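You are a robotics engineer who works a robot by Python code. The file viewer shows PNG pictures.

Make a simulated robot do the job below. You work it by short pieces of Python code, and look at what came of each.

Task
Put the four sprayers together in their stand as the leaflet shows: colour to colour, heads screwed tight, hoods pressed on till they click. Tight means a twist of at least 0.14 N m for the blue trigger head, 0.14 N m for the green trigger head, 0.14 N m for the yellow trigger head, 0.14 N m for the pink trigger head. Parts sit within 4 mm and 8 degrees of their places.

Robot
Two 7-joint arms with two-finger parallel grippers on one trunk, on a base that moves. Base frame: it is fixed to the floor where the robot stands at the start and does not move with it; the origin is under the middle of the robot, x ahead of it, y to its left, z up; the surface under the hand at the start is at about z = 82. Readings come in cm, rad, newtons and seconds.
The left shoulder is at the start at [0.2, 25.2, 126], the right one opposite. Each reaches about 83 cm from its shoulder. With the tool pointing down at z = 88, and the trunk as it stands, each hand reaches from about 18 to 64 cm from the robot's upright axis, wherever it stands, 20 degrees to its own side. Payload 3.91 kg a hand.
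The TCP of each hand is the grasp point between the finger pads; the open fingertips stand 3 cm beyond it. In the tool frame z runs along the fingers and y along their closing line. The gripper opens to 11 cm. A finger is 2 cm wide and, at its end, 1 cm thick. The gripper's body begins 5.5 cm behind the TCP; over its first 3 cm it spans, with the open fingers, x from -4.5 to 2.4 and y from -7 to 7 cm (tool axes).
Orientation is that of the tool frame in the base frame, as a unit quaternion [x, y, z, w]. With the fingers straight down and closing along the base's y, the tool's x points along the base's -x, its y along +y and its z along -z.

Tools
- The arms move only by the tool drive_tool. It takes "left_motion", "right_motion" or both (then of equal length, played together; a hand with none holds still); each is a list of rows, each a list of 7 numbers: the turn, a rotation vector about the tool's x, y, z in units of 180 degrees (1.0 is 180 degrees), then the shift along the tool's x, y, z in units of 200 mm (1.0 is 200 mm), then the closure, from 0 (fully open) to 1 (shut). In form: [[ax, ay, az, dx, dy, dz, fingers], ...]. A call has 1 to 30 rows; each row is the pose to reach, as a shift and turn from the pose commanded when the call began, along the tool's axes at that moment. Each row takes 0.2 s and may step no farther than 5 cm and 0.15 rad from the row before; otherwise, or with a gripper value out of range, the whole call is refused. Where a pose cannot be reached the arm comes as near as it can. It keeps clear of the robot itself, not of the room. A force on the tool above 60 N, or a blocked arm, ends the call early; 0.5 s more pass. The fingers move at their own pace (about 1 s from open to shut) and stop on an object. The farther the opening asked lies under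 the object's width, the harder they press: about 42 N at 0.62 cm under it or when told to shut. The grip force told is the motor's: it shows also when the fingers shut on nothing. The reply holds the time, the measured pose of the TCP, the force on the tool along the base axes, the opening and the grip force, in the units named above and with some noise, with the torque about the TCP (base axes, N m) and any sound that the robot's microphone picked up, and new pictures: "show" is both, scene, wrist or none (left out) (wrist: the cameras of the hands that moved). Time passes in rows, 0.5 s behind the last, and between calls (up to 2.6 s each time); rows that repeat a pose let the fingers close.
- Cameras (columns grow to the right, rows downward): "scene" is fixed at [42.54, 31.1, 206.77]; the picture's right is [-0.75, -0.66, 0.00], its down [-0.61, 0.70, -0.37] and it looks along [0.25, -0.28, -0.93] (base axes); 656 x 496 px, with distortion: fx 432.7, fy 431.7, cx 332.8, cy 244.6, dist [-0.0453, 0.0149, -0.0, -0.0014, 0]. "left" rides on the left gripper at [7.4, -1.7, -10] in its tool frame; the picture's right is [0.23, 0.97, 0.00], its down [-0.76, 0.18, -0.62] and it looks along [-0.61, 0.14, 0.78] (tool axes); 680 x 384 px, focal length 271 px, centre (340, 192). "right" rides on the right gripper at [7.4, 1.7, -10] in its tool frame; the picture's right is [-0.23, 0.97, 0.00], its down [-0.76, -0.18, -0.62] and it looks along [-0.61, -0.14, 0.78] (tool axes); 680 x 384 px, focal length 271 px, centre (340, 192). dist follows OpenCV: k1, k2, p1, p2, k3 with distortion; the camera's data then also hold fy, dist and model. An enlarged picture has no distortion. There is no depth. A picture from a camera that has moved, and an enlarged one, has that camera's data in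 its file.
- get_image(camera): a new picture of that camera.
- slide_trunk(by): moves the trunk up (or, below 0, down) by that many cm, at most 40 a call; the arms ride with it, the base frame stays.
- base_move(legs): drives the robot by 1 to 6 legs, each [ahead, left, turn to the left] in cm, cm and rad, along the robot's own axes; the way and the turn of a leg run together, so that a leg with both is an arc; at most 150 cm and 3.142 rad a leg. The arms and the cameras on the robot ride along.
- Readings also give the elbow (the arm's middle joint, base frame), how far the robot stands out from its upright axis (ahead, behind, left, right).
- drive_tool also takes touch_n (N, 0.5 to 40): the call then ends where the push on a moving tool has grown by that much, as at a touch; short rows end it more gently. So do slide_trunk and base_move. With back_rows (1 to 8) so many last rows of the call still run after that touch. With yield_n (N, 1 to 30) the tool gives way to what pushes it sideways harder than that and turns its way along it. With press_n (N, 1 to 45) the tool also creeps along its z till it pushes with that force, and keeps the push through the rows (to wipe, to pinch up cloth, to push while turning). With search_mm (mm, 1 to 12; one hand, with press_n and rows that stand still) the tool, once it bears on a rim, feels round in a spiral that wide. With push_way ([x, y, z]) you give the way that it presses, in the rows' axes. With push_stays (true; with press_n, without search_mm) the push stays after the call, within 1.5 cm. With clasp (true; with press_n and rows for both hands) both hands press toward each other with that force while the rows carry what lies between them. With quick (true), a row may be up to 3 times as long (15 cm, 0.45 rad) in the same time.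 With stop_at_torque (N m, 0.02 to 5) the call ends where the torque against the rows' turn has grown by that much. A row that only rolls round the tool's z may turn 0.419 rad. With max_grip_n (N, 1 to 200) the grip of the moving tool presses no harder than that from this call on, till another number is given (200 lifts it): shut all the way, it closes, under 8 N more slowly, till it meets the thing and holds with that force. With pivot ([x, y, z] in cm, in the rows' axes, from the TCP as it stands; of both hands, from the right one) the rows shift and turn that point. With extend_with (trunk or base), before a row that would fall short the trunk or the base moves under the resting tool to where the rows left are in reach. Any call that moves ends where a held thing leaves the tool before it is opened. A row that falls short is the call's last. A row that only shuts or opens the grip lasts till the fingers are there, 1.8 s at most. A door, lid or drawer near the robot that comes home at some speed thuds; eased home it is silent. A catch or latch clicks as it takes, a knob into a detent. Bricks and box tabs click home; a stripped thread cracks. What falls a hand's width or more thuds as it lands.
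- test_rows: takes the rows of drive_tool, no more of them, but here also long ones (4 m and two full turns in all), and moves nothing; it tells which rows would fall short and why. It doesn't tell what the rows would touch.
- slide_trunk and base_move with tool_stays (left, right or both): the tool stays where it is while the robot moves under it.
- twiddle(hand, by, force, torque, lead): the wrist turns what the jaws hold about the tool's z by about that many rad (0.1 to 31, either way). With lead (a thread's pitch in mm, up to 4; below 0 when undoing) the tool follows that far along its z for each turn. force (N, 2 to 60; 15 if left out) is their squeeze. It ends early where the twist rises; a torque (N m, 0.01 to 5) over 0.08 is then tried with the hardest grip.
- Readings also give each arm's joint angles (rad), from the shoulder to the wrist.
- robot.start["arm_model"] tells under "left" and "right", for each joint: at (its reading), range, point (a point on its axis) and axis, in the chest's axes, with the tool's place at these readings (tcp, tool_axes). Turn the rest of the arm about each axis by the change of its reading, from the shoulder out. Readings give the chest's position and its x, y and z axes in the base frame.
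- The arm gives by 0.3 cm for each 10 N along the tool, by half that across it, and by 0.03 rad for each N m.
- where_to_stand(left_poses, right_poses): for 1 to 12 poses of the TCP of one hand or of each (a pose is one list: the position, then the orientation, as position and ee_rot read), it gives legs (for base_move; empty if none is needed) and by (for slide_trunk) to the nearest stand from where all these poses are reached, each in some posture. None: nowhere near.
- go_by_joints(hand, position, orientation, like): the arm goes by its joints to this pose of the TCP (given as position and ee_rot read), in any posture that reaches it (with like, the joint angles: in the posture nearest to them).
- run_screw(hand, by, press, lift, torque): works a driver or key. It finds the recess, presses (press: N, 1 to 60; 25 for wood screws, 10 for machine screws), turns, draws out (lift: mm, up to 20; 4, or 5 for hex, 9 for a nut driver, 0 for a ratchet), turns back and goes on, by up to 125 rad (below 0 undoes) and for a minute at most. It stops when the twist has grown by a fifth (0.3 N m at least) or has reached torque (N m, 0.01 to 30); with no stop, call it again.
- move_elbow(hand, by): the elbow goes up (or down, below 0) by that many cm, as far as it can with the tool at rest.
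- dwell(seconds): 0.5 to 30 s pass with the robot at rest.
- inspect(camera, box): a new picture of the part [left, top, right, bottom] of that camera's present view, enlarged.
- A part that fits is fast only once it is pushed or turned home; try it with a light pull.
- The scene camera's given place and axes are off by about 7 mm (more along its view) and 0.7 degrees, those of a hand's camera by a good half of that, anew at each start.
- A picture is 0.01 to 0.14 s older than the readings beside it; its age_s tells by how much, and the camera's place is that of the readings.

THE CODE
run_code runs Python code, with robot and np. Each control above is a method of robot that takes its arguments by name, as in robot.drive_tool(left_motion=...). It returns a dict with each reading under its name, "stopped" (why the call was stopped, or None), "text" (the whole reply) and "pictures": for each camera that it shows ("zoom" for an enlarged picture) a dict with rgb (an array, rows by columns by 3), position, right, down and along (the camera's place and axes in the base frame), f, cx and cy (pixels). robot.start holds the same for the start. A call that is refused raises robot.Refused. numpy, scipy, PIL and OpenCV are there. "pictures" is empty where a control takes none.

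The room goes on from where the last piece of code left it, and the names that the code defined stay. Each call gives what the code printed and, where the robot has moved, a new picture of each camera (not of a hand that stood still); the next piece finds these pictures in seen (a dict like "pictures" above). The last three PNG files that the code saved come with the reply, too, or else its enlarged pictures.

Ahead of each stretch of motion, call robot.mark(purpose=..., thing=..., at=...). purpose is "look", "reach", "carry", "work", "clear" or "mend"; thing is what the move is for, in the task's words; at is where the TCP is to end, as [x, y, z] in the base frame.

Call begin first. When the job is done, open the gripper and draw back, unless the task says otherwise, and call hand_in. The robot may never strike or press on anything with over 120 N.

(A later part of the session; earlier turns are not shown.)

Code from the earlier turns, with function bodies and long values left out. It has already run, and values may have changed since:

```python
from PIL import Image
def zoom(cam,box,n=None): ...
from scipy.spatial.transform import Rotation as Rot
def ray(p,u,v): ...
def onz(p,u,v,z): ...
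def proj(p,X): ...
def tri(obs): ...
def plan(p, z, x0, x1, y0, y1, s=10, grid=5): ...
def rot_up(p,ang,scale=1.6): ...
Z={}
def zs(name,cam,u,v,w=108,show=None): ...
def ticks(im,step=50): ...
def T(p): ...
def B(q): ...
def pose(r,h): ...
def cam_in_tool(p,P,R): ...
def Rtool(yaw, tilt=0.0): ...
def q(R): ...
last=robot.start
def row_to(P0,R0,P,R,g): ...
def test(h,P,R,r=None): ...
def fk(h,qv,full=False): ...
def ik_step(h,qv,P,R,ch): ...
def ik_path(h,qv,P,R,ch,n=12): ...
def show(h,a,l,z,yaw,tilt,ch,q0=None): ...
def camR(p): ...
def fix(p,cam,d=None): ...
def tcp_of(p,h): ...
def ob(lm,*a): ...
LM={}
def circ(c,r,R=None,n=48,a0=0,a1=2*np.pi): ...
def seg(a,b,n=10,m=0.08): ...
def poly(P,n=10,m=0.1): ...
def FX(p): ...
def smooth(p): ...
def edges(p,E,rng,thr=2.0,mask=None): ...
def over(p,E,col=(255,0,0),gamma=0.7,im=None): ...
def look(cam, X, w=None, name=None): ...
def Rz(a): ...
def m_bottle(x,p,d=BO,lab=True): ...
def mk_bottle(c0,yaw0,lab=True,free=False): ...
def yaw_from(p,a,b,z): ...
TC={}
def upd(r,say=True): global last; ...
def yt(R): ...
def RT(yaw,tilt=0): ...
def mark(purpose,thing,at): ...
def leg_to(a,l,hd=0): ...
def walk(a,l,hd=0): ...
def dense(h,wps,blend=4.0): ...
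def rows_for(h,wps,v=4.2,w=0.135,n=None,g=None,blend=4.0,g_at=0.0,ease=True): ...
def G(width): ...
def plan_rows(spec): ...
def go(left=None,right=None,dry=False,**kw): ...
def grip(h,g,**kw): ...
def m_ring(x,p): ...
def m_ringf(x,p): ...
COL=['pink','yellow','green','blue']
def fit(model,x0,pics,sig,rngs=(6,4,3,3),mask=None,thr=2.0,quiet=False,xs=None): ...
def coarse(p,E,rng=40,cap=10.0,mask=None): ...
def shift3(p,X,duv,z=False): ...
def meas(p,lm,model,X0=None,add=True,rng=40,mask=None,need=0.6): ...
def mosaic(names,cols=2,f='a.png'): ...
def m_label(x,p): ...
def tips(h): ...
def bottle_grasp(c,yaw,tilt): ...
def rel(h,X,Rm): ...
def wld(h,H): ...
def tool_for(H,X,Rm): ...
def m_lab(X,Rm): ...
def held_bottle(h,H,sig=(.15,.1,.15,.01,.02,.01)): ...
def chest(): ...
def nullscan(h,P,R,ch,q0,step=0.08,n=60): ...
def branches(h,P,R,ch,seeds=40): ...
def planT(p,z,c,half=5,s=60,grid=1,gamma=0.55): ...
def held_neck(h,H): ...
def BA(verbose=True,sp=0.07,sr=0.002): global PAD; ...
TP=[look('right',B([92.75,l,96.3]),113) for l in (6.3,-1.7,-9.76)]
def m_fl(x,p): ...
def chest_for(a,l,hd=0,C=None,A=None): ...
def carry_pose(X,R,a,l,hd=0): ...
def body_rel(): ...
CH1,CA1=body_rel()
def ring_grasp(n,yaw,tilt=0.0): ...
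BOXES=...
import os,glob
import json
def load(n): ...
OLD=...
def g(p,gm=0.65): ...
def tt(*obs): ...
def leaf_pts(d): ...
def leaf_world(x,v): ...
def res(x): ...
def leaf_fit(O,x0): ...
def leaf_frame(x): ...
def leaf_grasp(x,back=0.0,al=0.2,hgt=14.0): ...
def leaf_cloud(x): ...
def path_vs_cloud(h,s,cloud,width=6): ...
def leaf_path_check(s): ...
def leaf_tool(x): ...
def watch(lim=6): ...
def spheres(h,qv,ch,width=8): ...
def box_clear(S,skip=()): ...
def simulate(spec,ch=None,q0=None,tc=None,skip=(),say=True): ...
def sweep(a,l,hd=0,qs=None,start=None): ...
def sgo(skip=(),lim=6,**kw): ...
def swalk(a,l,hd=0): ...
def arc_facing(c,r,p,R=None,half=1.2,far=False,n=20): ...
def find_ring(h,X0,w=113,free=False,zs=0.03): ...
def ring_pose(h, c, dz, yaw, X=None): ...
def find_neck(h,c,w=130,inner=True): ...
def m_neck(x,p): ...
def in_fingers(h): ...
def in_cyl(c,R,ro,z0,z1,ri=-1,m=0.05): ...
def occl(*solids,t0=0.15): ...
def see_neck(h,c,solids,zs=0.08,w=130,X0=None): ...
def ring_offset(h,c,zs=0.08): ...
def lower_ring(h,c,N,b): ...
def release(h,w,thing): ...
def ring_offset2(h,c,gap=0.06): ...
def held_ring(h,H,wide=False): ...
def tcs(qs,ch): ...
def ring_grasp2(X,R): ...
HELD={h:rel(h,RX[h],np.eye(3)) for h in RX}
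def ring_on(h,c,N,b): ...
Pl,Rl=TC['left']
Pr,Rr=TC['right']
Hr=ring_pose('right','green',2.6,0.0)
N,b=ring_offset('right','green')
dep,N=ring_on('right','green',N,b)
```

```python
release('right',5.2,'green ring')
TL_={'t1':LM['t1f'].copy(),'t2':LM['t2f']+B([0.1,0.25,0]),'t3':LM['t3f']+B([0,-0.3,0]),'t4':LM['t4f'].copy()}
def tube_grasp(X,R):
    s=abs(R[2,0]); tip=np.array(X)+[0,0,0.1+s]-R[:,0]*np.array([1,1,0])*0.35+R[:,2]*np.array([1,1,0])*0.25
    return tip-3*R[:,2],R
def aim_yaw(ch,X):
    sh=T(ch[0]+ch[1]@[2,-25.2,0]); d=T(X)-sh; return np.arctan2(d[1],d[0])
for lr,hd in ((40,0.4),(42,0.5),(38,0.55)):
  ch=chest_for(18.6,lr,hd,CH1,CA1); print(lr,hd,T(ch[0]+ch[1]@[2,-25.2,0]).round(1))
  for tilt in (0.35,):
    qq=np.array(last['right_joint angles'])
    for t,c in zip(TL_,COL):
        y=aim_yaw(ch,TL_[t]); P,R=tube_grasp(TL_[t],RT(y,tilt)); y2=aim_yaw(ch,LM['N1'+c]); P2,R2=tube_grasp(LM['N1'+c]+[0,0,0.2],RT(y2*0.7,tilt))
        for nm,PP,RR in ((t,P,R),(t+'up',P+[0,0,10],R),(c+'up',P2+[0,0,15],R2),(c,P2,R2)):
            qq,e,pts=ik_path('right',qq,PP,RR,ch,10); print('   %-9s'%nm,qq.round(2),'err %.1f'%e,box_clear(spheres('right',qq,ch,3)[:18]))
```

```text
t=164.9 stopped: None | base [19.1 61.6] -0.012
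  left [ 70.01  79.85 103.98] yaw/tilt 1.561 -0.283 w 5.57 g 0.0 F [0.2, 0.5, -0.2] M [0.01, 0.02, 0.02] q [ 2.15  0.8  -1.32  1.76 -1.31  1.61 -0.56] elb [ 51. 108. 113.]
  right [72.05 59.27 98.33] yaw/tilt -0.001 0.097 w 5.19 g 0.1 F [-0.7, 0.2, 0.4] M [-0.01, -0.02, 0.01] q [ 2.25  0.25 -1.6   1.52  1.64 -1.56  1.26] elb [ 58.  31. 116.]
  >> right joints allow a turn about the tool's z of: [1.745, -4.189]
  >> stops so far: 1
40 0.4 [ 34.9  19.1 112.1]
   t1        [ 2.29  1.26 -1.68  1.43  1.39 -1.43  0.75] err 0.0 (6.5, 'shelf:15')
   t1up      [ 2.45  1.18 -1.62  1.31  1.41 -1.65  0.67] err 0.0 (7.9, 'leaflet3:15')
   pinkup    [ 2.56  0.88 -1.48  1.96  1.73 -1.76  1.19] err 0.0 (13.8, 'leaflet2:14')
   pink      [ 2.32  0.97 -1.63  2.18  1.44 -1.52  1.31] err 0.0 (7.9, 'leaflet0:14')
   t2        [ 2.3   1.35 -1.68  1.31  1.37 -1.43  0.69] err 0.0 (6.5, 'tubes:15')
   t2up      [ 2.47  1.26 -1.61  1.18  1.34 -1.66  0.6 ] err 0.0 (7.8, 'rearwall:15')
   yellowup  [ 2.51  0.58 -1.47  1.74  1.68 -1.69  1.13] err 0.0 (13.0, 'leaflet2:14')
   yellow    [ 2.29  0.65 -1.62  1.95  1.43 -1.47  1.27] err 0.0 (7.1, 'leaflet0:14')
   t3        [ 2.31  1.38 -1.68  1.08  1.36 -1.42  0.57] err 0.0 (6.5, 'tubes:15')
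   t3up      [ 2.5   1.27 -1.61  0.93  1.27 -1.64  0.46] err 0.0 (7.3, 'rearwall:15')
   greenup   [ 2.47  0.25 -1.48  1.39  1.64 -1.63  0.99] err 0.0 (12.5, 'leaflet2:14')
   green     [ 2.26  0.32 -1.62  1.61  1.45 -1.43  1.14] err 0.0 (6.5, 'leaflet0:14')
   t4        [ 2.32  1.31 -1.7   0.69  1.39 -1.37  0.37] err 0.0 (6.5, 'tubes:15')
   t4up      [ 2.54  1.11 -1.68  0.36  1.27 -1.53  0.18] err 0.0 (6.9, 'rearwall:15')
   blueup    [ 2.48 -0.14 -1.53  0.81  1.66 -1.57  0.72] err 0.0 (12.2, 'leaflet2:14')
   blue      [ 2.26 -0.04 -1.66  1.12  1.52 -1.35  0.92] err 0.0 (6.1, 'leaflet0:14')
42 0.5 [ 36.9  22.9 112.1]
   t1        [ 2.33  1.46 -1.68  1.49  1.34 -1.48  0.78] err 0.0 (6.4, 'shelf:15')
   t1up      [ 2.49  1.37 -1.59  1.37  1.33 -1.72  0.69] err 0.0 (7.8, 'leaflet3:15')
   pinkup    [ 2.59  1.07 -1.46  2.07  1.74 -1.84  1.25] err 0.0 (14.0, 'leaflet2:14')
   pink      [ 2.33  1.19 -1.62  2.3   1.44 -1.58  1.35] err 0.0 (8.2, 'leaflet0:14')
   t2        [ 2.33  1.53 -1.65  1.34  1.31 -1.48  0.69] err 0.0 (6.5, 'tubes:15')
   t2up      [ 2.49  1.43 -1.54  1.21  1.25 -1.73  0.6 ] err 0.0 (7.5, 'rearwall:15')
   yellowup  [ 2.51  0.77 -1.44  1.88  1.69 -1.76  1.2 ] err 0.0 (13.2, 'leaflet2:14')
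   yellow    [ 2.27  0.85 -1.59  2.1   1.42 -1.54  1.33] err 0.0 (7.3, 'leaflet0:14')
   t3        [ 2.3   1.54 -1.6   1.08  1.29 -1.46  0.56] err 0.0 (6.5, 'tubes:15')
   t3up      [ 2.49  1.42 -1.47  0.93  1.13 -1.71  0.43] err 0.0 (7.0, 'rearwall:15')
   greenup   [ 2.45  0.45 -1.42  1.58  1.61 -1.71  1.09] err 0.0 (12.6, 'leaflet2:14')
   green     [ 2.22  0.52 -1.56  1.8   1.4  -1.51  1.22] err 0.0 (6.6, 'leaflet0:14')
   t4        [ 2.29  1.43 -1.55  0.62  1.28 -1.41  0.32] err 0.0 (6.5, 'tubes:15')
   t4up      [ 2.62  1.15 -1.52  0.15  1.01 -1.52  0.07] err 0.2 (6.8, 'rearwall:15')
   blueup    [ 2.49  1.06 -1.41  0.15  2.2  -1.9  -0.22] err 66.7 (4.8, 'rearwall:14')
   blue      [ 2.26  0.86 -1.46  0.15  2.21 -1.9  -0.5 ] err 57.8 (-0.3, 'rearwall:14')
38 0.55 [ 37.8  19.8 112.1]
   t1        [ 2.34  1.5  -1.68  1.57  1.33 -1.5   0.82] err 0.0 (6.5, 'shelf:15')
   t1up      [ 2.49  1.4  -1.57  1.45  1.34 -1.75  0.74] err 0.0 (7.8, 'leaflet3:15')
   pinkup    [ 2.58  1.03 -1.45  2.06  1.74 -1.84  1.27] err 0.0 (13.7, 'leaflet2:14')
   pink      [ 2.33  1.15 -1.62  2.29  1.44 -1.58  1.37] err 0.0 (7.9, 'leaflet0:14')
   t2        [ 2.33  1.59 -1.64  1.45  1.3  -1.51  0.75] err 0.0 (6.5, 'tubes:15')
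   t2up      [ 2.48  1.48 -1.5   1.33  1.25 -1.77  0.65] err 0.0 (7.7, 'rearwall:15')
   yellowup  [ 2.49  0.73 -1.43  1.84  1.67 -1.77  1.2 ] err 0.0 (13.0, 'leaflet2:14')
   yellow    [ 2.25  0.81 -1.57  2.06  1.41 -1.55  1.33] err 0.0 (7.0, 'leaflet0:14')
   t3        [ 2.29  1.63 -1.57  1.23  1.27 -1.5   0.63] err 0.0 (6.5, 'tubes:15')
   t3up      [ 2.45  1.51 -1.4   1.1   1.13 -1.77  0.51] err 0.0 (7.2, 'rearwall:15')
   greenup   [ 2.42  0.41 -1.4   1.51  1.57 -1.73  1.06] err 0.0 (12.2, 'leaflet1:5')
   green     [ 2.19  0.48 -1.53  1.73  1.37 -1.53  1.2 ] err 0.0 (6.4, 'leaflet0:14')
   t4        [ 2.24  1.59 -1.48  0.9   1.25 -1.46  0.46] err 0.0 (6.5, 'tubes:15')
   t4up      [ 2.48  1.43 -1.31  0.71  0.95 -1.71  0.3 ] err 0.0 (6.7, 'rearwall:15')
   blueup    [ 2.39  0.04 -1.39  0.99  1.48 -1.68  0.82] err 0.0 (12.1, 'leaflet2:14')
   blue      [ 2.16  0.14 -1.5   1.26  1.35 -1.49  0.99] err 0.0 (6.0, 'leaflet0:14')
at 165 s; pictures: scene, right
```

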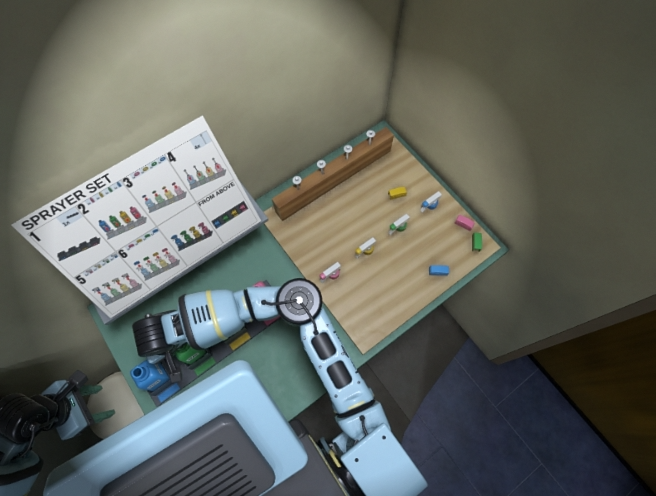

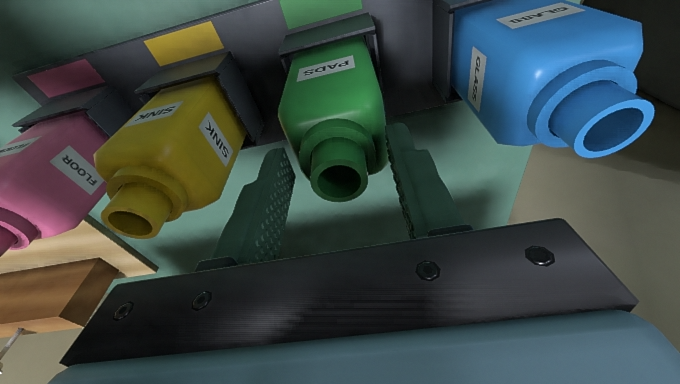

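```python
fs=sorted(os.listdir('pics'))
def find_pic(cam,pos):
    best=None
    for f in fs:
        if f.endswith(cam+'.json'):
            d=json.load(open('pics/'+f)); e=np.linalg.norm(T(d['position'])-pos)
            if best is None or e<best[0]: best=(e,f[:-5])
    return best
print(find_pic('left',[66.5,39.5,111.9]),find_pic('left',[64.8,52.5,114]))
pa=load(find_pic('left',[66.5,39.5,111.9])[1]); pb_=load(find_pic('left',[64.8,52.5,114])[1]); p0=load('000_left')
mosaic([g(p,0.5) for p in (pa,pb_,p0,OLD['219_left'])])
```

```text
(np.float64(0.476128295264763), '503_left') (np.float64(0.07444482188120885), '524_left')
at 165 s; pictures: a.png
```

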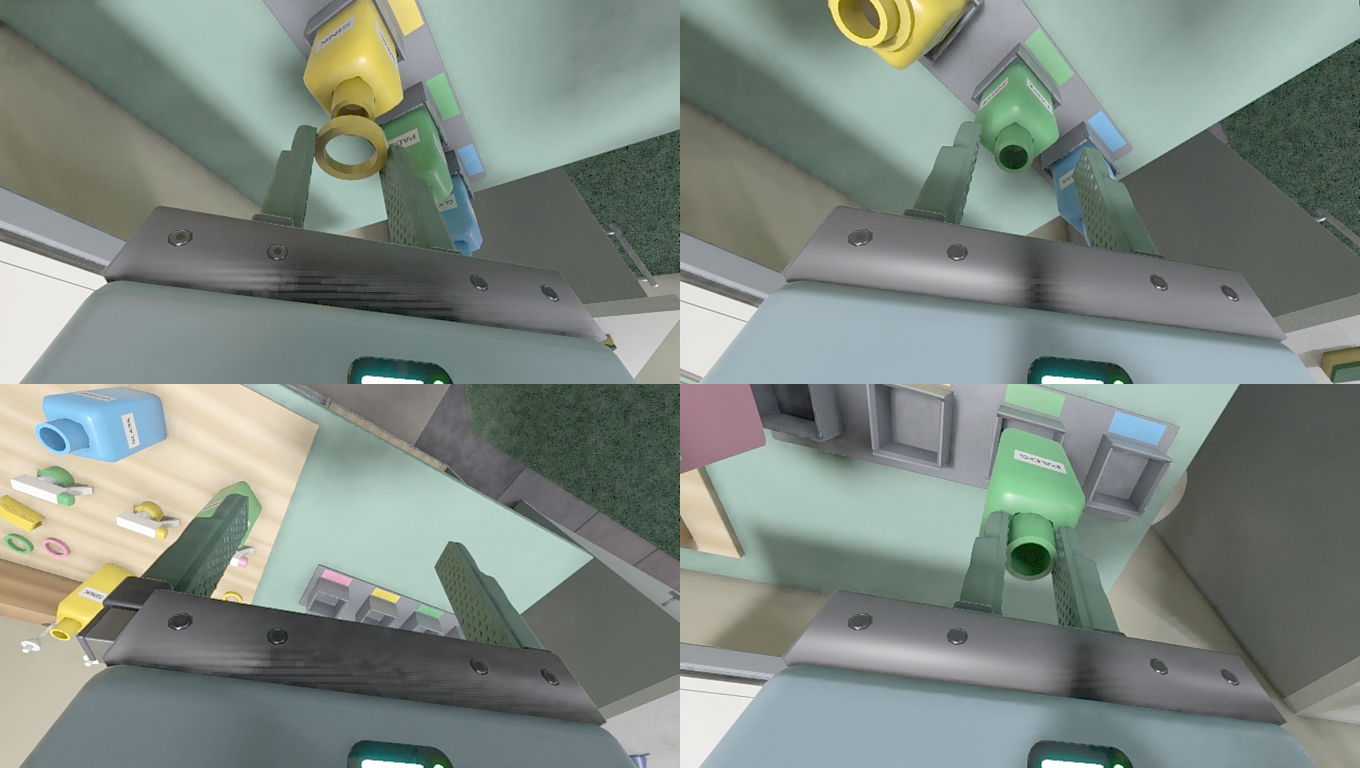

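```python
print('handle end',tt((pa,611,233),(pb_,641,218),(p0,667,216)))
print('floor corner',T(onz(FX(p0),515,114,0)),T(onz(FX(pa),566,167,0)))
print('top rear',tt((OLD['219_left'],606,316),(OLD['385_left'],596,318)) )
for z in (85,90,95): print(z,T(onz(FX(OLD['219_left']),606,316,z)).round(0),T(onz(FX(pa),644,293,z)).round(0))
```

```text
handle end (array([ 45. , 125.8,  71.4]), [0.38, 0.27, 0.59])
floor corner [ 47.916 119.705   0.   ] [ 28.861 190.091   0.   ]
top rear (array([ 76.2,  75.6, 107.9]), [0.56, 0.56])
85 [110. 131.  85.] [ 45. 132.  85.]
90 [103. 120.  90.] [ 49. 115.  90.]
95 [ 96. 108.  95.] [53. 98. 95.]
at 165 s; pictures: none, as the robot has not moved
```

```python
BOXES['cabinet']=([44,118,0],[104,200,93])
aT,lT,hT=18.5,38.5,0.45
chT=chest_for(aT,lT,hT,CH1,CA1); TILT=0.33
def tube_pick_pose(t,X=None):
    X=TL_[t] if X is None else X; return tube_grasp(X,RT(aim_yaw(chT,TL_[t]),TILT))
Gt=tube_pick_pose('t1'); Ht=(Gt[0]-5*Gt[1][:,2],Gt[1]); Pr,Rr=TC['right']; Pl,Rl=TC['left']
spec=dict(right=dict(wps=[(Pr+[0,0,5.5],Rr),(B([69,40,104.5]),Rr),carry_pose(*Ht,aT,lT,hT)],blend=3,g=G(3.2),g_at=0.3),left=dict(wps=[carry_pose(B([50,82,104]),RT(1.57+0.45,-0.28),aT,lT,hT)]))
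qs=simulate(spec,skip=('green','green_n')); ok=simulate.ok; sweep(aT,lT,hT,qs)
if ok and sweep.ok:
    mark('reach','dip tube',Gt[0]); sgo(**spec,skip=('green','green_n')); swalk(aT,lT,hT)
    p=look('right',TL_['t1'],113); mosaic([p,look('right',TL_['t1']-[0,0,2],220)])
```

```text
OK  rows 17 arm-arm (7.1, 1) ik 0.0 joint (0.3, 'r6') | arm {'right': (6.7, 'green_n:16', 0), 'left': (12.9, 'leaflet0:17', 0)} | fingers {'right': (3.0, 'yellow_n:2', 3), 'left': (7.1, 'blue_n:2', 0)} {'right': [2.38, 1.31, -1.57, 1.47, 1.39, -1.63, 0.75], 'left': [2.14, 1.01, -1.29, 1.88, -1.26, 1.65, -0.64]}
OK  sweep (3.6, 'tubes:20', 'right', np.float64(1.0)) amax 19.1
t=168.9 stopped: None | base [19.1 61.6] -0.012
  left [ 66.77  86.7  103.89] yaw/tilt 1.562 -0.280 w 5.57 g 0.0 F [-0.1, 0.4, 0.3] M [0.02, 0.02, 0.03] q [ 2.12  1.01 -1.28  1.89 -1.27  1.65 -0.64] elb [ 46. 113. 113.]
  right [ 70.65   2.64 105.35] yaw/tilt -0.631 0.328 w 3.2 g 0.0 F [0.2, -0.8, -0.2] M [0.01, -0.03, 0.05] q [ 2.34  1.3  -1.52  1.45  1.37 -1.64  0.74] elb [ 36.   5. 114.]
  >> left joints allow a turn about the tool's z of: [2.269, -3.665]
  >> right joints allow a turn about the tool's z of: [2.269, -3.665]
  >> stops so far: 1
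OK  sweep (3.9, 'tubes:20', 'right', np.float64(1.0)) amax 19.1
t=171.8 stopped: None | base [18.2 38.5] 0.441
  left [ 50.11  82.17 104.  ] yaw/tilt 2.017 -0.279 w 5.57 g 0.0 F [0.0, 0.4, 1.1] M [0.0, 0.02, 0.0] q [ 2.12  1.01 -1.28  1.89 -1.27  1.64 -0.64] elb [ 20.  97. 113.]
  right [ 90.65   8.56 105.44] yaw/tilt -0.176 0.327 w 3.2 g 0.1 F [0.1, 0.4, -0.1] M [0.0, 0.03, 0.03] q [ 2.34  1.3  -1.52  1.45  1.37 -1.64  0.74] elb [ 59.  -4. 114.]
  >> stops so far: 1
at 172 s; pictures: scene, right, left, a.png
```

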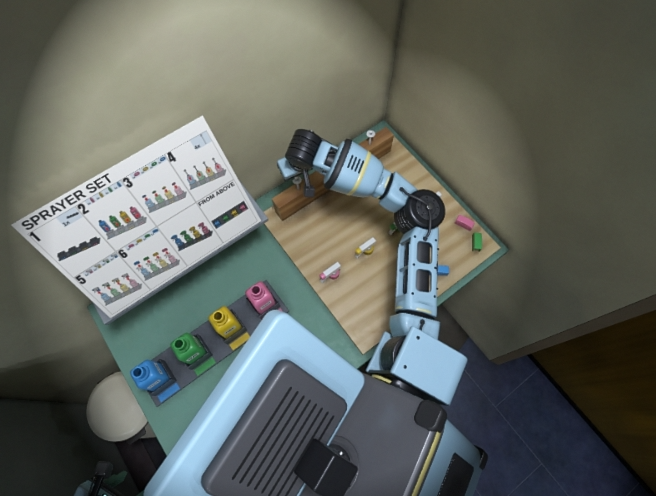

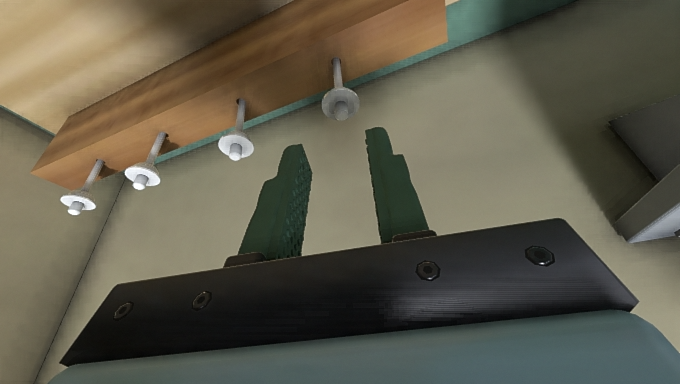

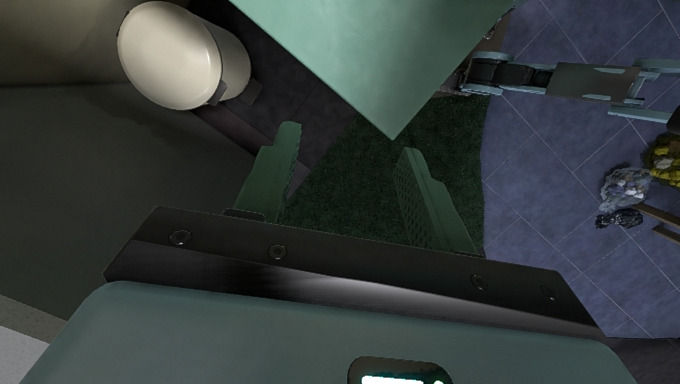

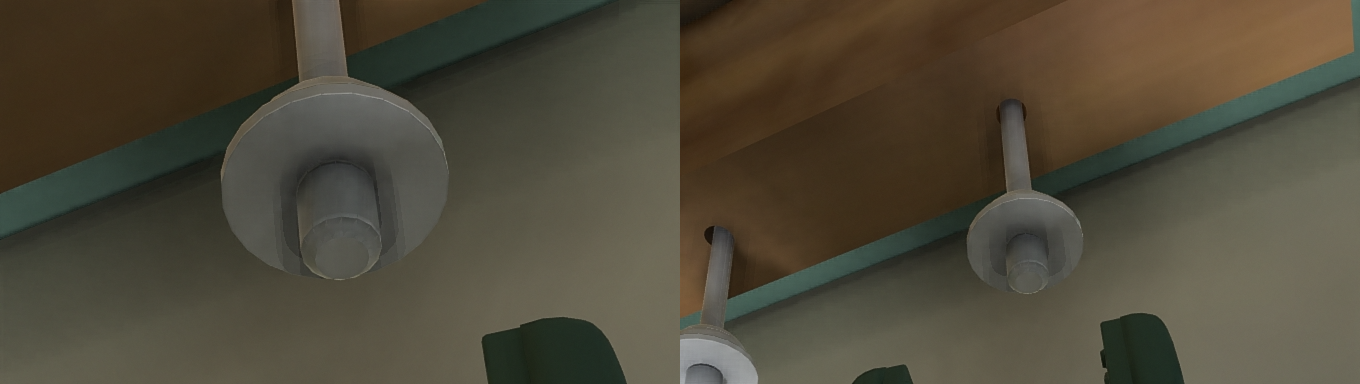

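```python
def cyl_sil(c,R,r,z0,z1,p,n=12):
    v=R.T@(FX(p)['position']-c); a=np.arctan2(v[1],v[0]); da=np.arccos(min(1,r/np.hypot(v[0],v[1])))
    return np.vstack([seg(c+R@[r*np.cos(b),r*np.sin(b),z0],c+R@[r*np.cos(b),r*np.sin(b),z1],n,0.0) for b in (a+da,a-da)])
TU=dict(rf=1.3,rn=0.45,hn=1.1,rs=0.3)
def m_tube(c,R,p,d=None,stem=(-1.8,-4.6),nub=True):
    d=d or TU; E=[circ(c,d['rf'],R,64),cyl_sil(c,R,d['rs'],*stem,p,16)]
    if nub: E+=[cyl_sil(c,R,d['rn'],0.1,0.9,p,6),arc_facing(c,d['rn'],p,R,1.2,n=8),arc_facing(c+R[:,2]*d['hn'],d['rn'],p,R,1.1,far=True,n=8)]
    return np.vstack(E)
def tiltR(a,b): return Rot.from_rotvec([a,b,0]).as_matrix()
pt=look('right',TL_['t1']-[0,0,1.2],150); X0=shift3(pt,TL_['t1'],coarse(pt,circ(TL_['t1'],1.3),30),z=True)
f=lambda x,p:m_tube(np.array(x[:3]),tiltR(*x[3:5]),p,dict(zip(TU,x[5:])))
x=fit(f,list(X0)+[0,0,1.3,0.45,1.1,0.3],[pt,TP[0]],[.2,.2,.1,.02,.02,.1,.1,.2,.1],rngs=(9,6,4,3,3),thr=0.8); print(T(x[:3]))
mosaic([over(p,f(x,p)) for p in (pt,TP[0])])
```

```text
fit n=230 good=0.67 med=0.56 [ 92.706 -10.495  97.309   0.002   0.004   1.295   0.443   1.019   0.293]
[92.918  8.411 97.309]
at 172 s; pictures: a.png
```

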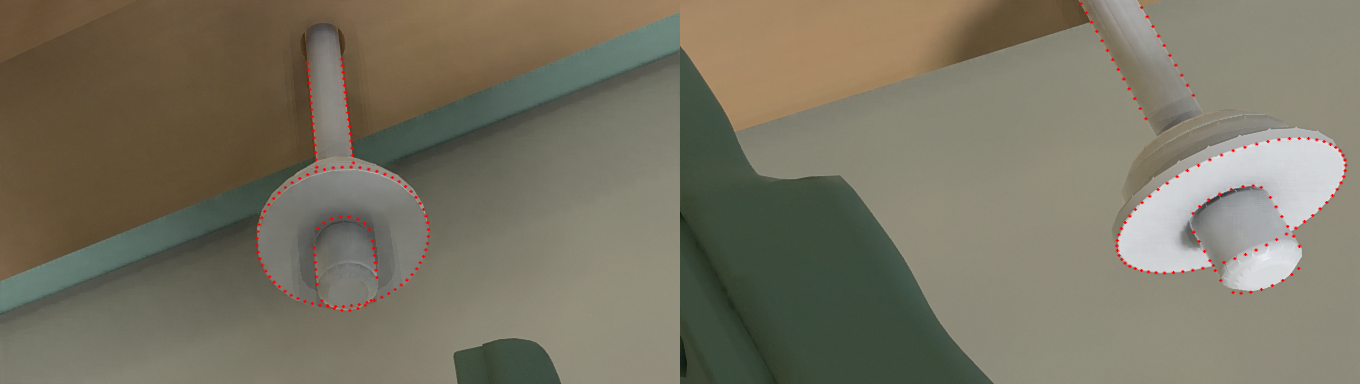

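```python
TU=dict(rf=1.295,rn=0.445,hn=1.0,rs=0.295)
def see_tube(h,X,Rm=None,held=False,w=150,sig=(.3,.3,.06,.03,.03),stem=(-1.8,-4.4)):
    Rm=np.eye(3) if Rm is None else Rm; p=look(h,X-(1.2 if not held else 2.5)*Rm[:,2],w)
    mk=occl(in_fingers(h),in_cyl(X,Rm,0.4,0.05,1.1,m=0),t0=0.5) if held else None
    X0=shift3(p,X,coarse(p,m_tube(X,Rm,p,stem=stem,nub=not held),15 if held else 45,mask=mk),z=not held)
    f=lambda x,p:m_tube(np.array(x[:3]),tiltR(*x[3:5])@Rm,p,stem=stem,nub=not held)
    x=fit(f,list(X0)+[0,0],[p],sig,rngs=(9,6,4,3,3),thr=0.8,mask=mk); see_tube.im=over(p,f(x,p)); return x[:3],tiltR(*x[3:5])@Rm
def pick_tube(t,X,Rm):
    P,R=tube_pick_pose(t,X)
    sgo(right=dict(wps=[(P,R)],v=1.2,g=G(2.4)),skip=('tubes',),touch_n=4)
    grip('right',1.0,max_grip_n=25); watch()
    HELD['right']=rel('right',X,Rm)
X,Rm=see_tube('right',TL_['t1']); print(T(X),T(Rm[:,2])); im0=see_tube.im
pick_tube('t1',X,Rm)
P,R=TC['right']; mark('carry','dip tube',LM['N1pink']+[0,0,3.4])
sgo(right=dict(wps=[(P+[0,0,11.5],R)],v=2.5),skip=('tubes',))
X,Rm=see_tube('right',*wld('right',HELD['right']),held=True,w=200,sig=(.1,.1,.1,.05,.05),stem=(-1.8,-7)); HELD['right']=rel('right',X,Rm); print(T(X),T(Rm[:,2]))
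mosaic([im0,see_tube.im]); ps=look('scene',X-[0,0,7]); Image.fromarray(over(ps,seg(X,X-16*Rm[:,2],17,0))).save('b.png')
```

```text
fit n=120 good=0.80 med=0.22 [ 92.781 -10.539  97.276   0.001   0.003]
[93.001  8.383 97.276] [ 0.004 -0.001  1.   ]
t=174.5 stopped: None | base [18.2 38.5] 0.443
  left [ 50.12  82.17 103.99] yaw/tilt 2.017 -0.279 w 5.57 g 0.0 F [0.0, -0.4, -0.6] M [0.01, -0.02, 0.0] q [ 2.12  1.01 -1.28  1.89 -1.27  1.64 -0.64] elb [ 20.  97. 113.]
  right [ 92.61   8.56 100.53] yaw/tilt -0.177 0.329 w 2.37 g 0.1 F [0.2, 0.3, 1.1] M [-0.01, 0.0, -0.03] q [ 2.23  1.29 -1.54  1.41  1.36 -1.51  0.73] elb [ 60.  -4. 113.]
  >> right joints allow a turn about the tool's z of: [2.269, -3.665]
  >> stops so far: 1
t=175.5 stopped: None | base [18.2 38.5] 0.443
  left [ 50.12  82.17 103.98] yaw/tilt 2.017 -0.279 w 5.57 g 0.1 F [0.5, 0.7, 0.3] M [-0.02, -0.03, -0.01] q [ 2.12  1.01 -1.28  1.89 -1.27  1.64 -0.64] elb [ 20.  97. 113.]
  right [ 92.59   8.57 100.55] yaw/tilt -0.177 0.330 w 0.75 g 30.6 F [0.5, 0.1, 0.0] M [0.01, -0.02, 0.01] q [ 2.23  1.29 -1.54  1.41  1.36 -1.51  0.73] elb [ 59.  -4. 113.]
  >> right joints allow a turn about the tool's z of: [2.269, -3.665]
  >> stops so far: 1
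t=177.5 stopped: None | base [18.2 38.5] 0.443
  left [ 50.13  82.16 103.99] yaw/tilt 2.017 -0.279 w 5.57 g 0.1 F [-0.2, 0.5, 0.8] M [-0.04, -0.01, -0.03] q [ 2.12  1.01 -1.28  1.89 -1.27  1.65 -0.64] elb [ 20.  97. 113.]
  right [ 92.55   8.55 112.1 ] yaw/tilt -0.176 0.331 w 0.74 g 30.6 F [0.3, -0.4, -0.9] M [-0.02, -0.01, -0.01] q [ 2.44  1.17 -1.48  1.24  1.36 -1.76  0.63] elb [ 61.  -2. 117.]
  >> right joints allow a turn about the tool's z of: [2.269, -3.665]
  >> stops so far: 1
  fit n=57 good=0.59 med=0.23 [ 92.854 -10.474 108.886   0.007   0.003]
[ 93.059   8.461 108.886] [ 0.007 -0.006  1.   ]
at 178 s; pictures: scene, right, a.png, b.png
```

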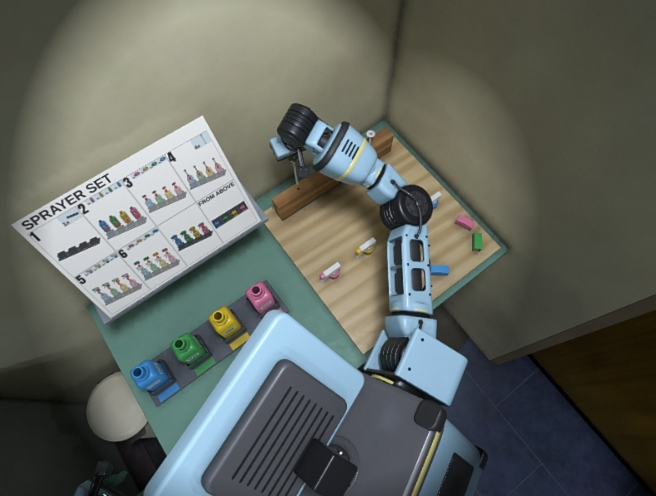

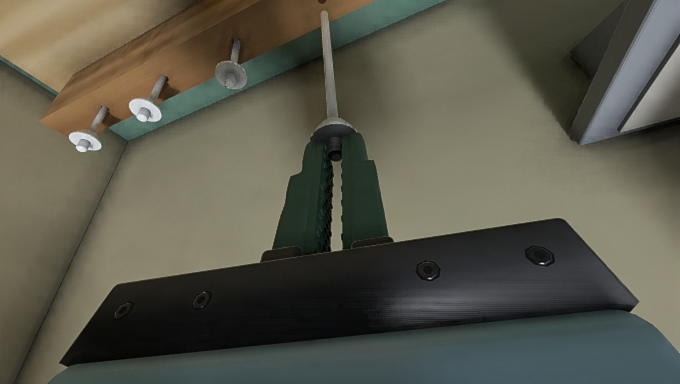

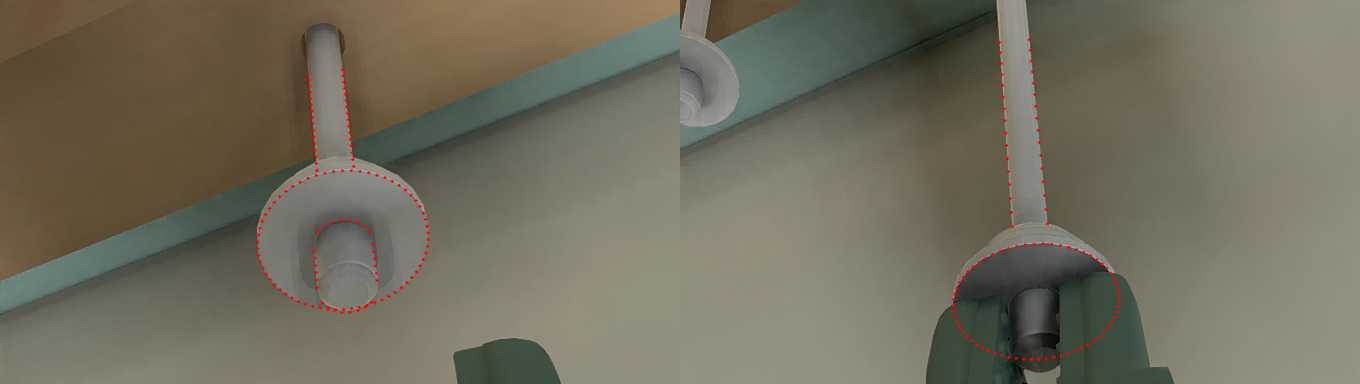

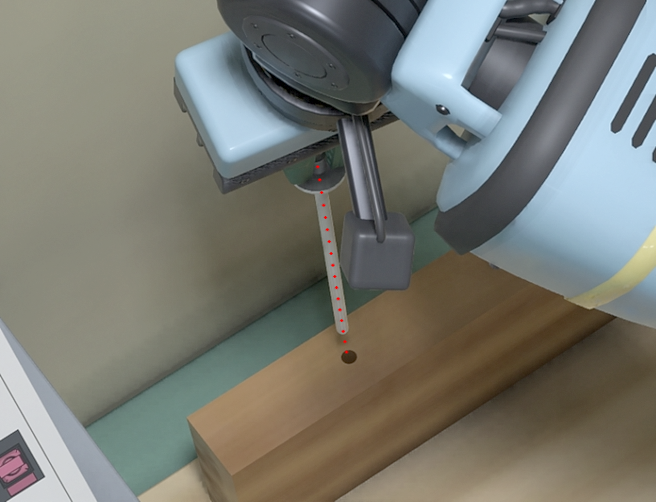

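```python
TLEN=14.1
def tube_pose(c,dz,N=None):
    H=HELD['right']; n=H[1][:,2]; N=LM['N1'+c] if N is None else N
    R=RT(aim_yaw(chT,N)*0.6,np.arcsin(-n[0])); R=Rot.from_rotvec(np.cross(R@n,[0,0,1])).as_matrix()@R
    return N+[0,0,0.2+dz]-R@H[0],R
def carry_tube(c):
    P,R=TC['right']; Hh=tube_pose(c,TLEN+1.3); l0=T(P)[1]
    mark('carry','dip tube',tube_pose(c,0)[0])
    Rm_=R@Rot.from_rotvec(Rot.from_matrix(R.T@Hh[1]).as_rotvec()*0.4).as_matrix()
    sgo(right=dict(wps=[(np.r_[B([73,min(l0+22,22),0])[:2],Hh[0][2]+1.0],Rm_),Hh],blend=8))
def check_tube(c):
    X,Rm=see_tube('right',*wld('right',HELD['right']),held=True,w=260,sig=(.1,.1,.1,.03,.03),stem=(-1.8,-13.5)); HELD['right']=rel('right',X,Rm); im=see_tube.im
    N=see_neck('right',c,[in_fingers('right'),in_cyl(X,Rm,0.33,-TLEN,0)],0.06,w=113); tip=X-TLEN*Rm[:,2]
    print('tip',T(tip),'neck',T(N),'axis',T(Rm[:,2])); mosaic([im,over(Z['_'],seg(X-(TLEN-3)*Rm[:,2],tip,4,0),(0,0,255),im=see_neck.im)]); return N
carry_tube('blue'); N=check_tube('blue')
```

```text
BAD rows 20 arm-arm (11.0, 19) ik 0.0 joint (0.05, 'r6') | arm {'right': (5.1, 'leaflet3:15', 2)} | fingers {'right': (6.2, 'leaflet1:5', 4)} {'right': [2.48, -0.18, -1.45, 0.69, 1.56, -1.66, 0.75]}
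Traceback (most recent call last):
  File "code108", line 15, in <module>
    carry_tube('blue'); N=check_tube('blue')
    ~~~~~~~~~~^^^^^^^^
  File "code108", line 10, in carry_tube
    sgo(right=dict(wps=[(np.r_[B([73,min(l0+22,22),0])[:2],Hh[0][2]+1.0],Rm_),Hh],blend=8))
    ~~~^^^^^^^^^^^^^^^^^^^^^^^^^^^^^^^^^^^^^^^^^^^^^^^^^^^^^^^^^^^^^^^^^^^^^^^^^^^^^^^^^^^^
  File "code81", line 45, in sgo
    if not simulate.ok: raise Exception('path too tight')
                        ^^^^^^^^^^^^^^^^^^^^^^^^^^^^^^^^^
Exception: path too tight
at 178 s; pictures: none, as the robot has not moved
```

```python
TYAW={'blue':0.95,'green':0.9,'yellow':0.85,'pink':0.8}
def tube_pose(c,dz,N=None):
    H=HELD['right']; n=H[1][:,2]; N=LM['N1'+c] if N is None else N
    R=RT(TYAW[c],np.arcsin(-n[0])); R=Rot.from_rotvec(np.cross(R@n,[0,0,1])).as_matrix()@R
    return N+[0,0,0.2+dz]-R@H[0],R
def carry_tube(c,dry=False):
    P,R=TC['right']; Hh=tube_pose(c,TLEN+1.3); l0=T(P)[1]
    Rm_=R@Rot.from_rotvec(Rot.from_matrix(R.T@Hh[1]).as_rotvec()*0.8).as_matrix()
    s=dict(wps=[(np.r_[B([73,min(l0+24,21),0])[:2],Hh[0][2]],Rm_),Hh],blend=8); simulate(dict(right=s))
    if dry: return
    mark('carry','dip tube',tube_pose(c,0)[0]); sgo(right=s)
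carry_tube('blue'); N=check_tube('blue')
```

```text
OK  rows 21 arm-arm (11.1, 20) ik 0.0 joint (0.16, 'r6') | arm {'right': (5.9, 'leaflet3:15', 2)} | fingers {'right': (6.9, 'leaflet0:5', 4)} {'right': [2.47, -0.11, -1.45, 0.75, 1.66, -1.59, 0.39]}
t=182.1 stopped: None | base [18.2 38.5] 0.441
  left [ 50.12  82.17 103.98] yaw/tilt 2.017 -0.279 w 5.57 g 0.1 F [0.0, 0.2, 1.3] M [0.04, -0.02, -0.03] q [ 2.12  1.01 -1.29  1.89 -1.27  1.64 -0.64] elb [ 20.  97. 113.]
  right [ 71.73  70.45 116.52] yaw/tilt 0.954 0.337 w 0.74 g 30.3 F [0.2, 1.0, -0.7] M [-0.01, -0.02, -0.01] q [ 2.47 -0.1  -1.44  0.77  1.65 -1.6   0.4 ] elb [ 60.  37. 124.]
  >> right joints allow a turn about the tool's z of: [2.618, -3.316]
  >> stops so far: 1
  fit n=48 good=0.50 med=0.17 [ 84.863  54.901 113.315  -0.     -0.   ]
  fit n=99 good=0.49 med=0.27 [85.059 54.932 97.836]
tip [72.026 70.87  99.215] neck [72.237 70.952 97.836] axis [0.002 0.001 1.   ]
at 182 s; pictures: scene, right, a.png
```

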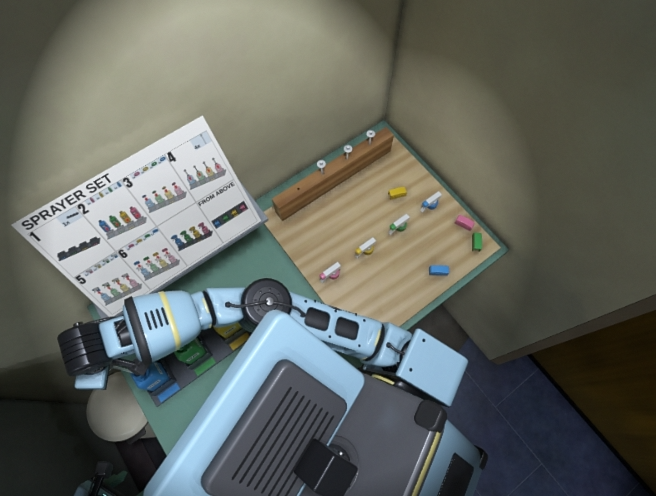

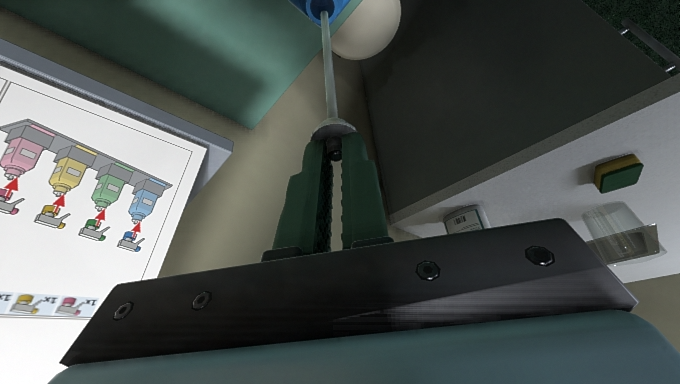

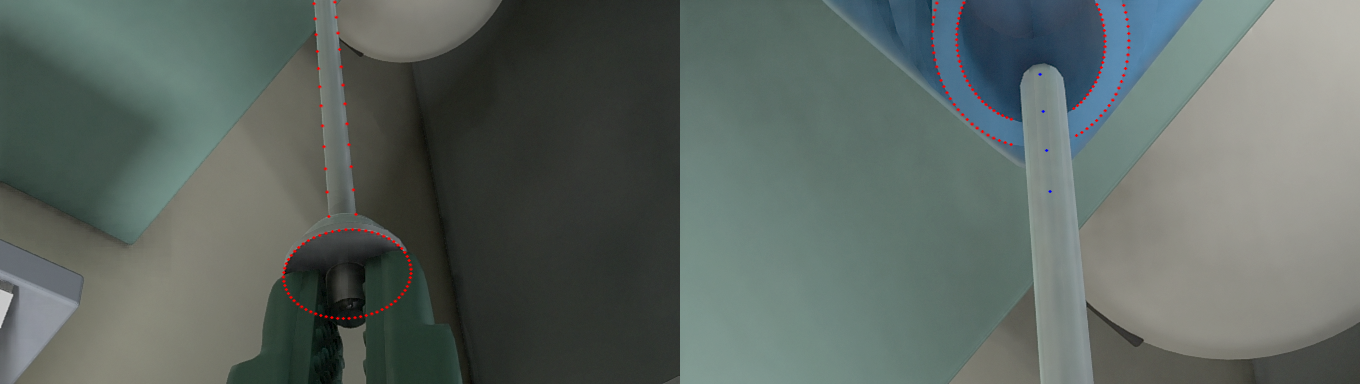

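```python
def feed_tube(c,N):
    sgo(right=dict(wps=[tube_pose(c,TLEN+0.3,N),tube_pose(c,2.2,N)],v=2.4,blend=0.5),lim=3)
    X,Rm=see_tube('right',*wld('right',HELD['right']),held=True,w=150,sig=(.05,.05,.05,.01,.01),stem=(-1.6,-2.6)); HELD['right']=rel('right',X,Rm); im=see_tube.im
    N=see_neck('right',c,[in_fingers('right'),in_cyl(X,Rm,0.3,-TLEN,0),in_cyl(X,Rm,1.3,-0.25,0),in_cyl(X,Rm,1.05,-0.9,0)],0.06,w=130,X0=N)
    print('flange',T(X),'neck',T(N),'offset',T(N-X)); mosaic([im,see_neck.im]); return N,X
N,X=feed_tube('blue',N)
```

```text
t=184.0 stopped: None | base [18.2 38.5] 0.443
  left [ 50.13  82.16 103.99] yaw/tilt 2.017 -0.279 w 5.57 g 0.0 F [0.4, -0.2, -0.6] M [-0.03, 0.03, 0.0] q [ 2.12  1.01 -1.28  1.89 -1.27  1.65 -0.64] elb [ 20.  97. 113.]
  right [ 72.01  70.46 103.56] yaw/tilt 0.952 0.341 w 0.74 g 30.3 F [0.0, -0.4, 0.1] M [0.0, -0.02, 0.02] q [ 2.26  0.02 -1.54  1.08  1.54 -1.4   0.56] elb [ 64.  35. 117.]
  >> right joints allow a turn about the tool's z of: [2.443, -3.491]
  >> stops so far: 1
  fit n=55 good=0.56 med=0.39 [ 85.141  54.865 100.359   0.      0.   ]
  fit n=138 good=0.70 med=0.21 [85.108 54.908 97.814]
flange [ 72.332  70.903 100.359] neck [72.291 70.939 97.814] offset [-0.041  0.035 -2.545]
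at 184 s; pictures: scene, right, a.png
```

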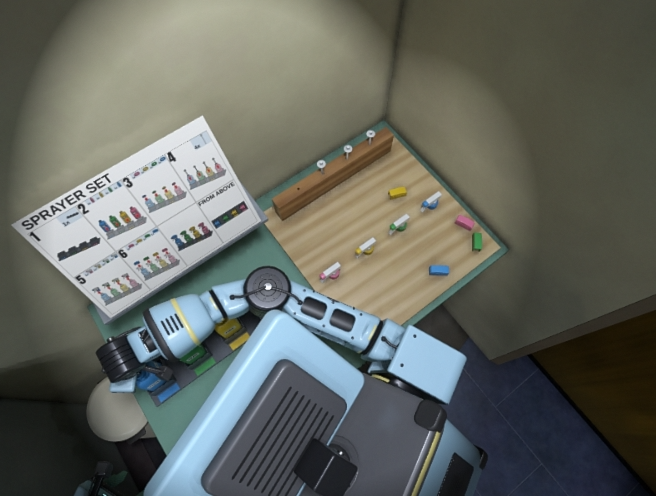

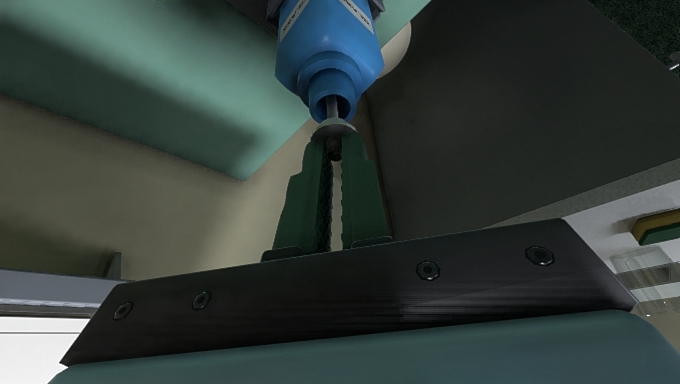

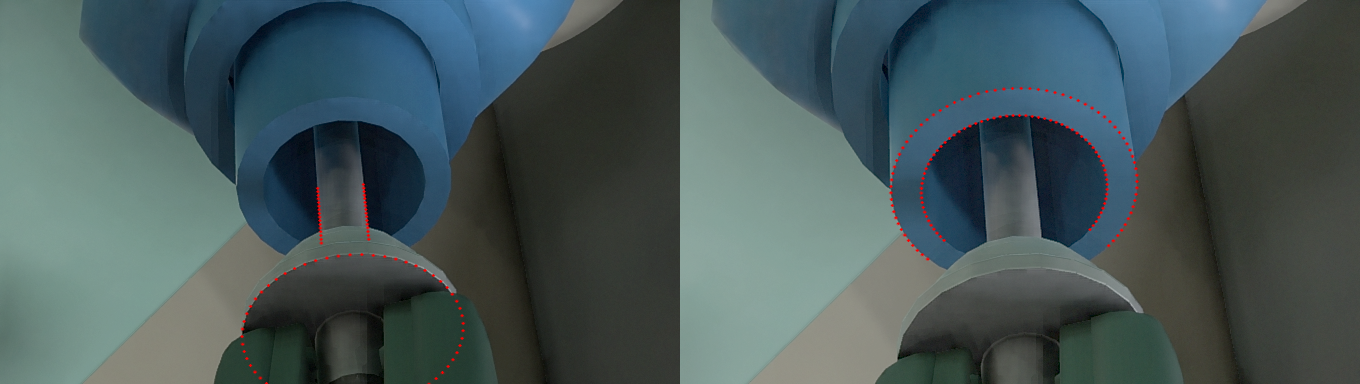

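```python
def seat_tube(c,N,X):
    P,R=TC['right']; d=N-X
    go(right=dict(wps=[(P+d+[0,0,1.4],R),(P+d-[0,0,0.25],R)],v=0.6,blend=0.3,ease=False),touch_n=5)
    X,Rm=wld('right',HELD['right']); print('flange top over neck top',X[2]-N[2]); mosaic([look('right',X,150)]); return X[2]-N[2]
seat_tube('blue',N,X)
```

```text
t=185.9 stopped: stopped in row 5 (right hand): the force on the tool changed by as much as was asked; the commanded pose now lies on the row's line, as far along as the tool got | base [18.2 38.5] 0.443
  left [ 50.11  82.17 103.99] yaw/tilt 2.018 -0.279 w 5.57 g 0.2 F [0.8, 0.2, 0.1] M [-0.01, 0.0, -0.03] q [ 2.12  1.01 -1.28  1.89 -1.27  1.64 -0.64] elb [ 20.  97. 113.]
  right [ 72.09  70.44 101.18] yaw/tilt 0.953 0.339 w 0.74 g 30.7 F [-0.4, 1.4, -0.8] M [0.0, -0.02, 0.01] q [ 2.24  0.03 -1.58  1.1   1.53 -1.36  0.58] elb [ 64.  35. 116.]
  >> right joints allow a turn about the tool's z of: [2.443, -3.491]
  >> stops so far: 1
  >> stopped in row 5 (right hand): the force on the tool changed by as much as was asked; the commanded pose now lies on the row's line, as far along as the tool got
flange top over neck top 0.16200471321860732
at 186 s; pictures: scene, right, a.png
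```

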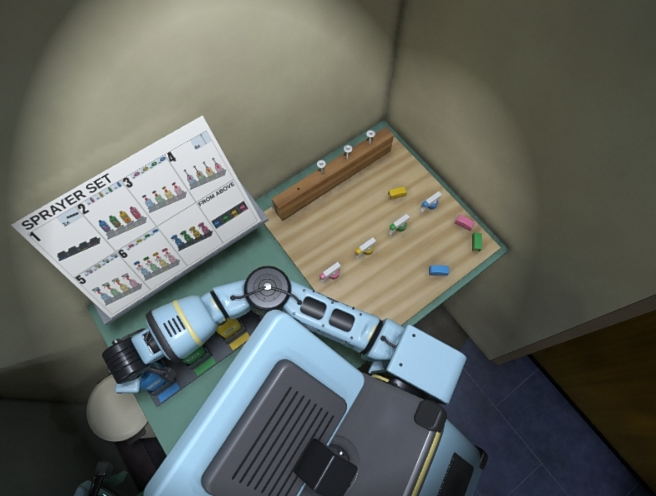

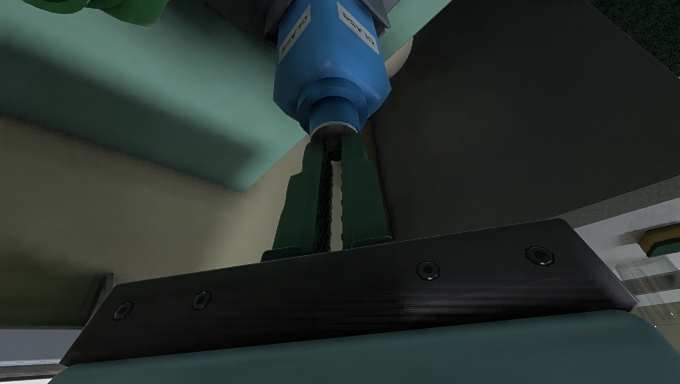

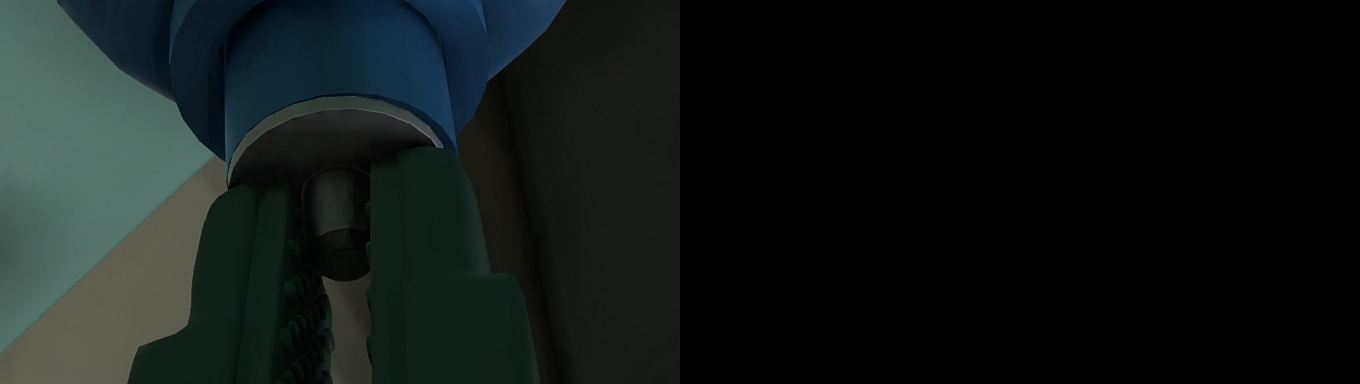

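```python
def to_tube(t,c_prev):
    release('right',2.6,'dip tube'); BOXES[c_prev+'_n'][1][2]=99.1
    P,R=TC['right']; Gt=tube_pick_pose(t); Ht=(Gt[0]-4.5*Gt[1][:,2],Gt[1])
    Rm_=R@Rot.from_rotvec(Rot.from_matrix(R.T@Ht[1]).as_rotvec()*0.3).as_matrix()
    mark('reach','dip tube',Gt[0])
    sgo(right=dict(wps=[(P-4.5*R[:,2],R),(B([73,min(T(TL_[t])[1]+24,20),106]),Rm_),Ht],blend=7,g=G(2.8)),skip=(c_prev+'_n',))
    X,Rm=see_tube('right',TL_[t]); print(T(X),T(Rm[:,2])); return X,Rm
def lift_tube():
    P,R=TC['right']
    sgo(right=dict(wps=[(P+[0,0,11.0],R)],v=2.5),skip=('tubes',),lim=3)
    X,Rm=see_tube('right',*wld('right',HELD['right']),held=True,w=260,sig=(.1,.1,.1,.05,.05),stem=(-1.8,-12)); HELD['right']=rel('right',X,Rm); print(T(X),T(Rm[:,2]))
X,Rm=to_tube('t2','blue'); mosaic([see_tube.im])
```

```text
t=186.4 stopped: None | base [18.2 38.5] 0.443
  left [ 50.13  82.17 103.99] yaw/tilt 2.017 -0.279 w 5.57 g 0.1 F [0.2, 0.4, 0.5] M [-0.02, 0.02, 0.01] q [ 2.12  1.01 -1.28  1.89 -1.27  1.64 -0.64] elb [ 20.  97. 113.]
  right [ 72.18  70.5  101.12] yaw/tilt 0.951 0.338 w 2.55 g 0.1 F [-1.0, 0.0, -0.6] M [-0.03, -0.01, 0.01] q [ 2.24  0.03 -1.57  1.1   1.53 -1.36  0.58] elb [ 64.  35. 116.]
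  >> right joints allow a turn about the tool's z of: [2.443, -3.491]
  >> stops so far: 1
t=191.2 stopped: None | base [18.2 38.5] 0.441
  left [ 50.15  82.17 103.99] yaw/tilt 2.017 -0.279 w 5.57 g 0.0 F [0.3, -0.2, -0.1] M [-0.01, -0.04, 0.01] q [ 2.12  1.01 -1.29  1.89 -1.28  1.64 -0.64] elb [ 20.  97. 113.]
  right [ 90.8    0.12 104.97] yaw/tilt -0.318 0.332 w 2.79 g 0.1 F [0.1, 0.8, -0.4] M [0.03, -0.02, -0.02] q [ 2.31  1.39 -1.5   1.35  1.33 -1.63  0.68] elb [ 57.  -7. 114.]
  >> right joints allow a turn about the tool's z of: [2.269, -3.665]
  >> stops so far: 1
  fit n=123 good=0.81 med=0.44 [ 91.245 -19.271  97.286  -0.019   0.022]
[93.257 -0.479 97.286] [0.017 0.023 1.   ]
at 191 s; pictures: scene, right, a.png
```

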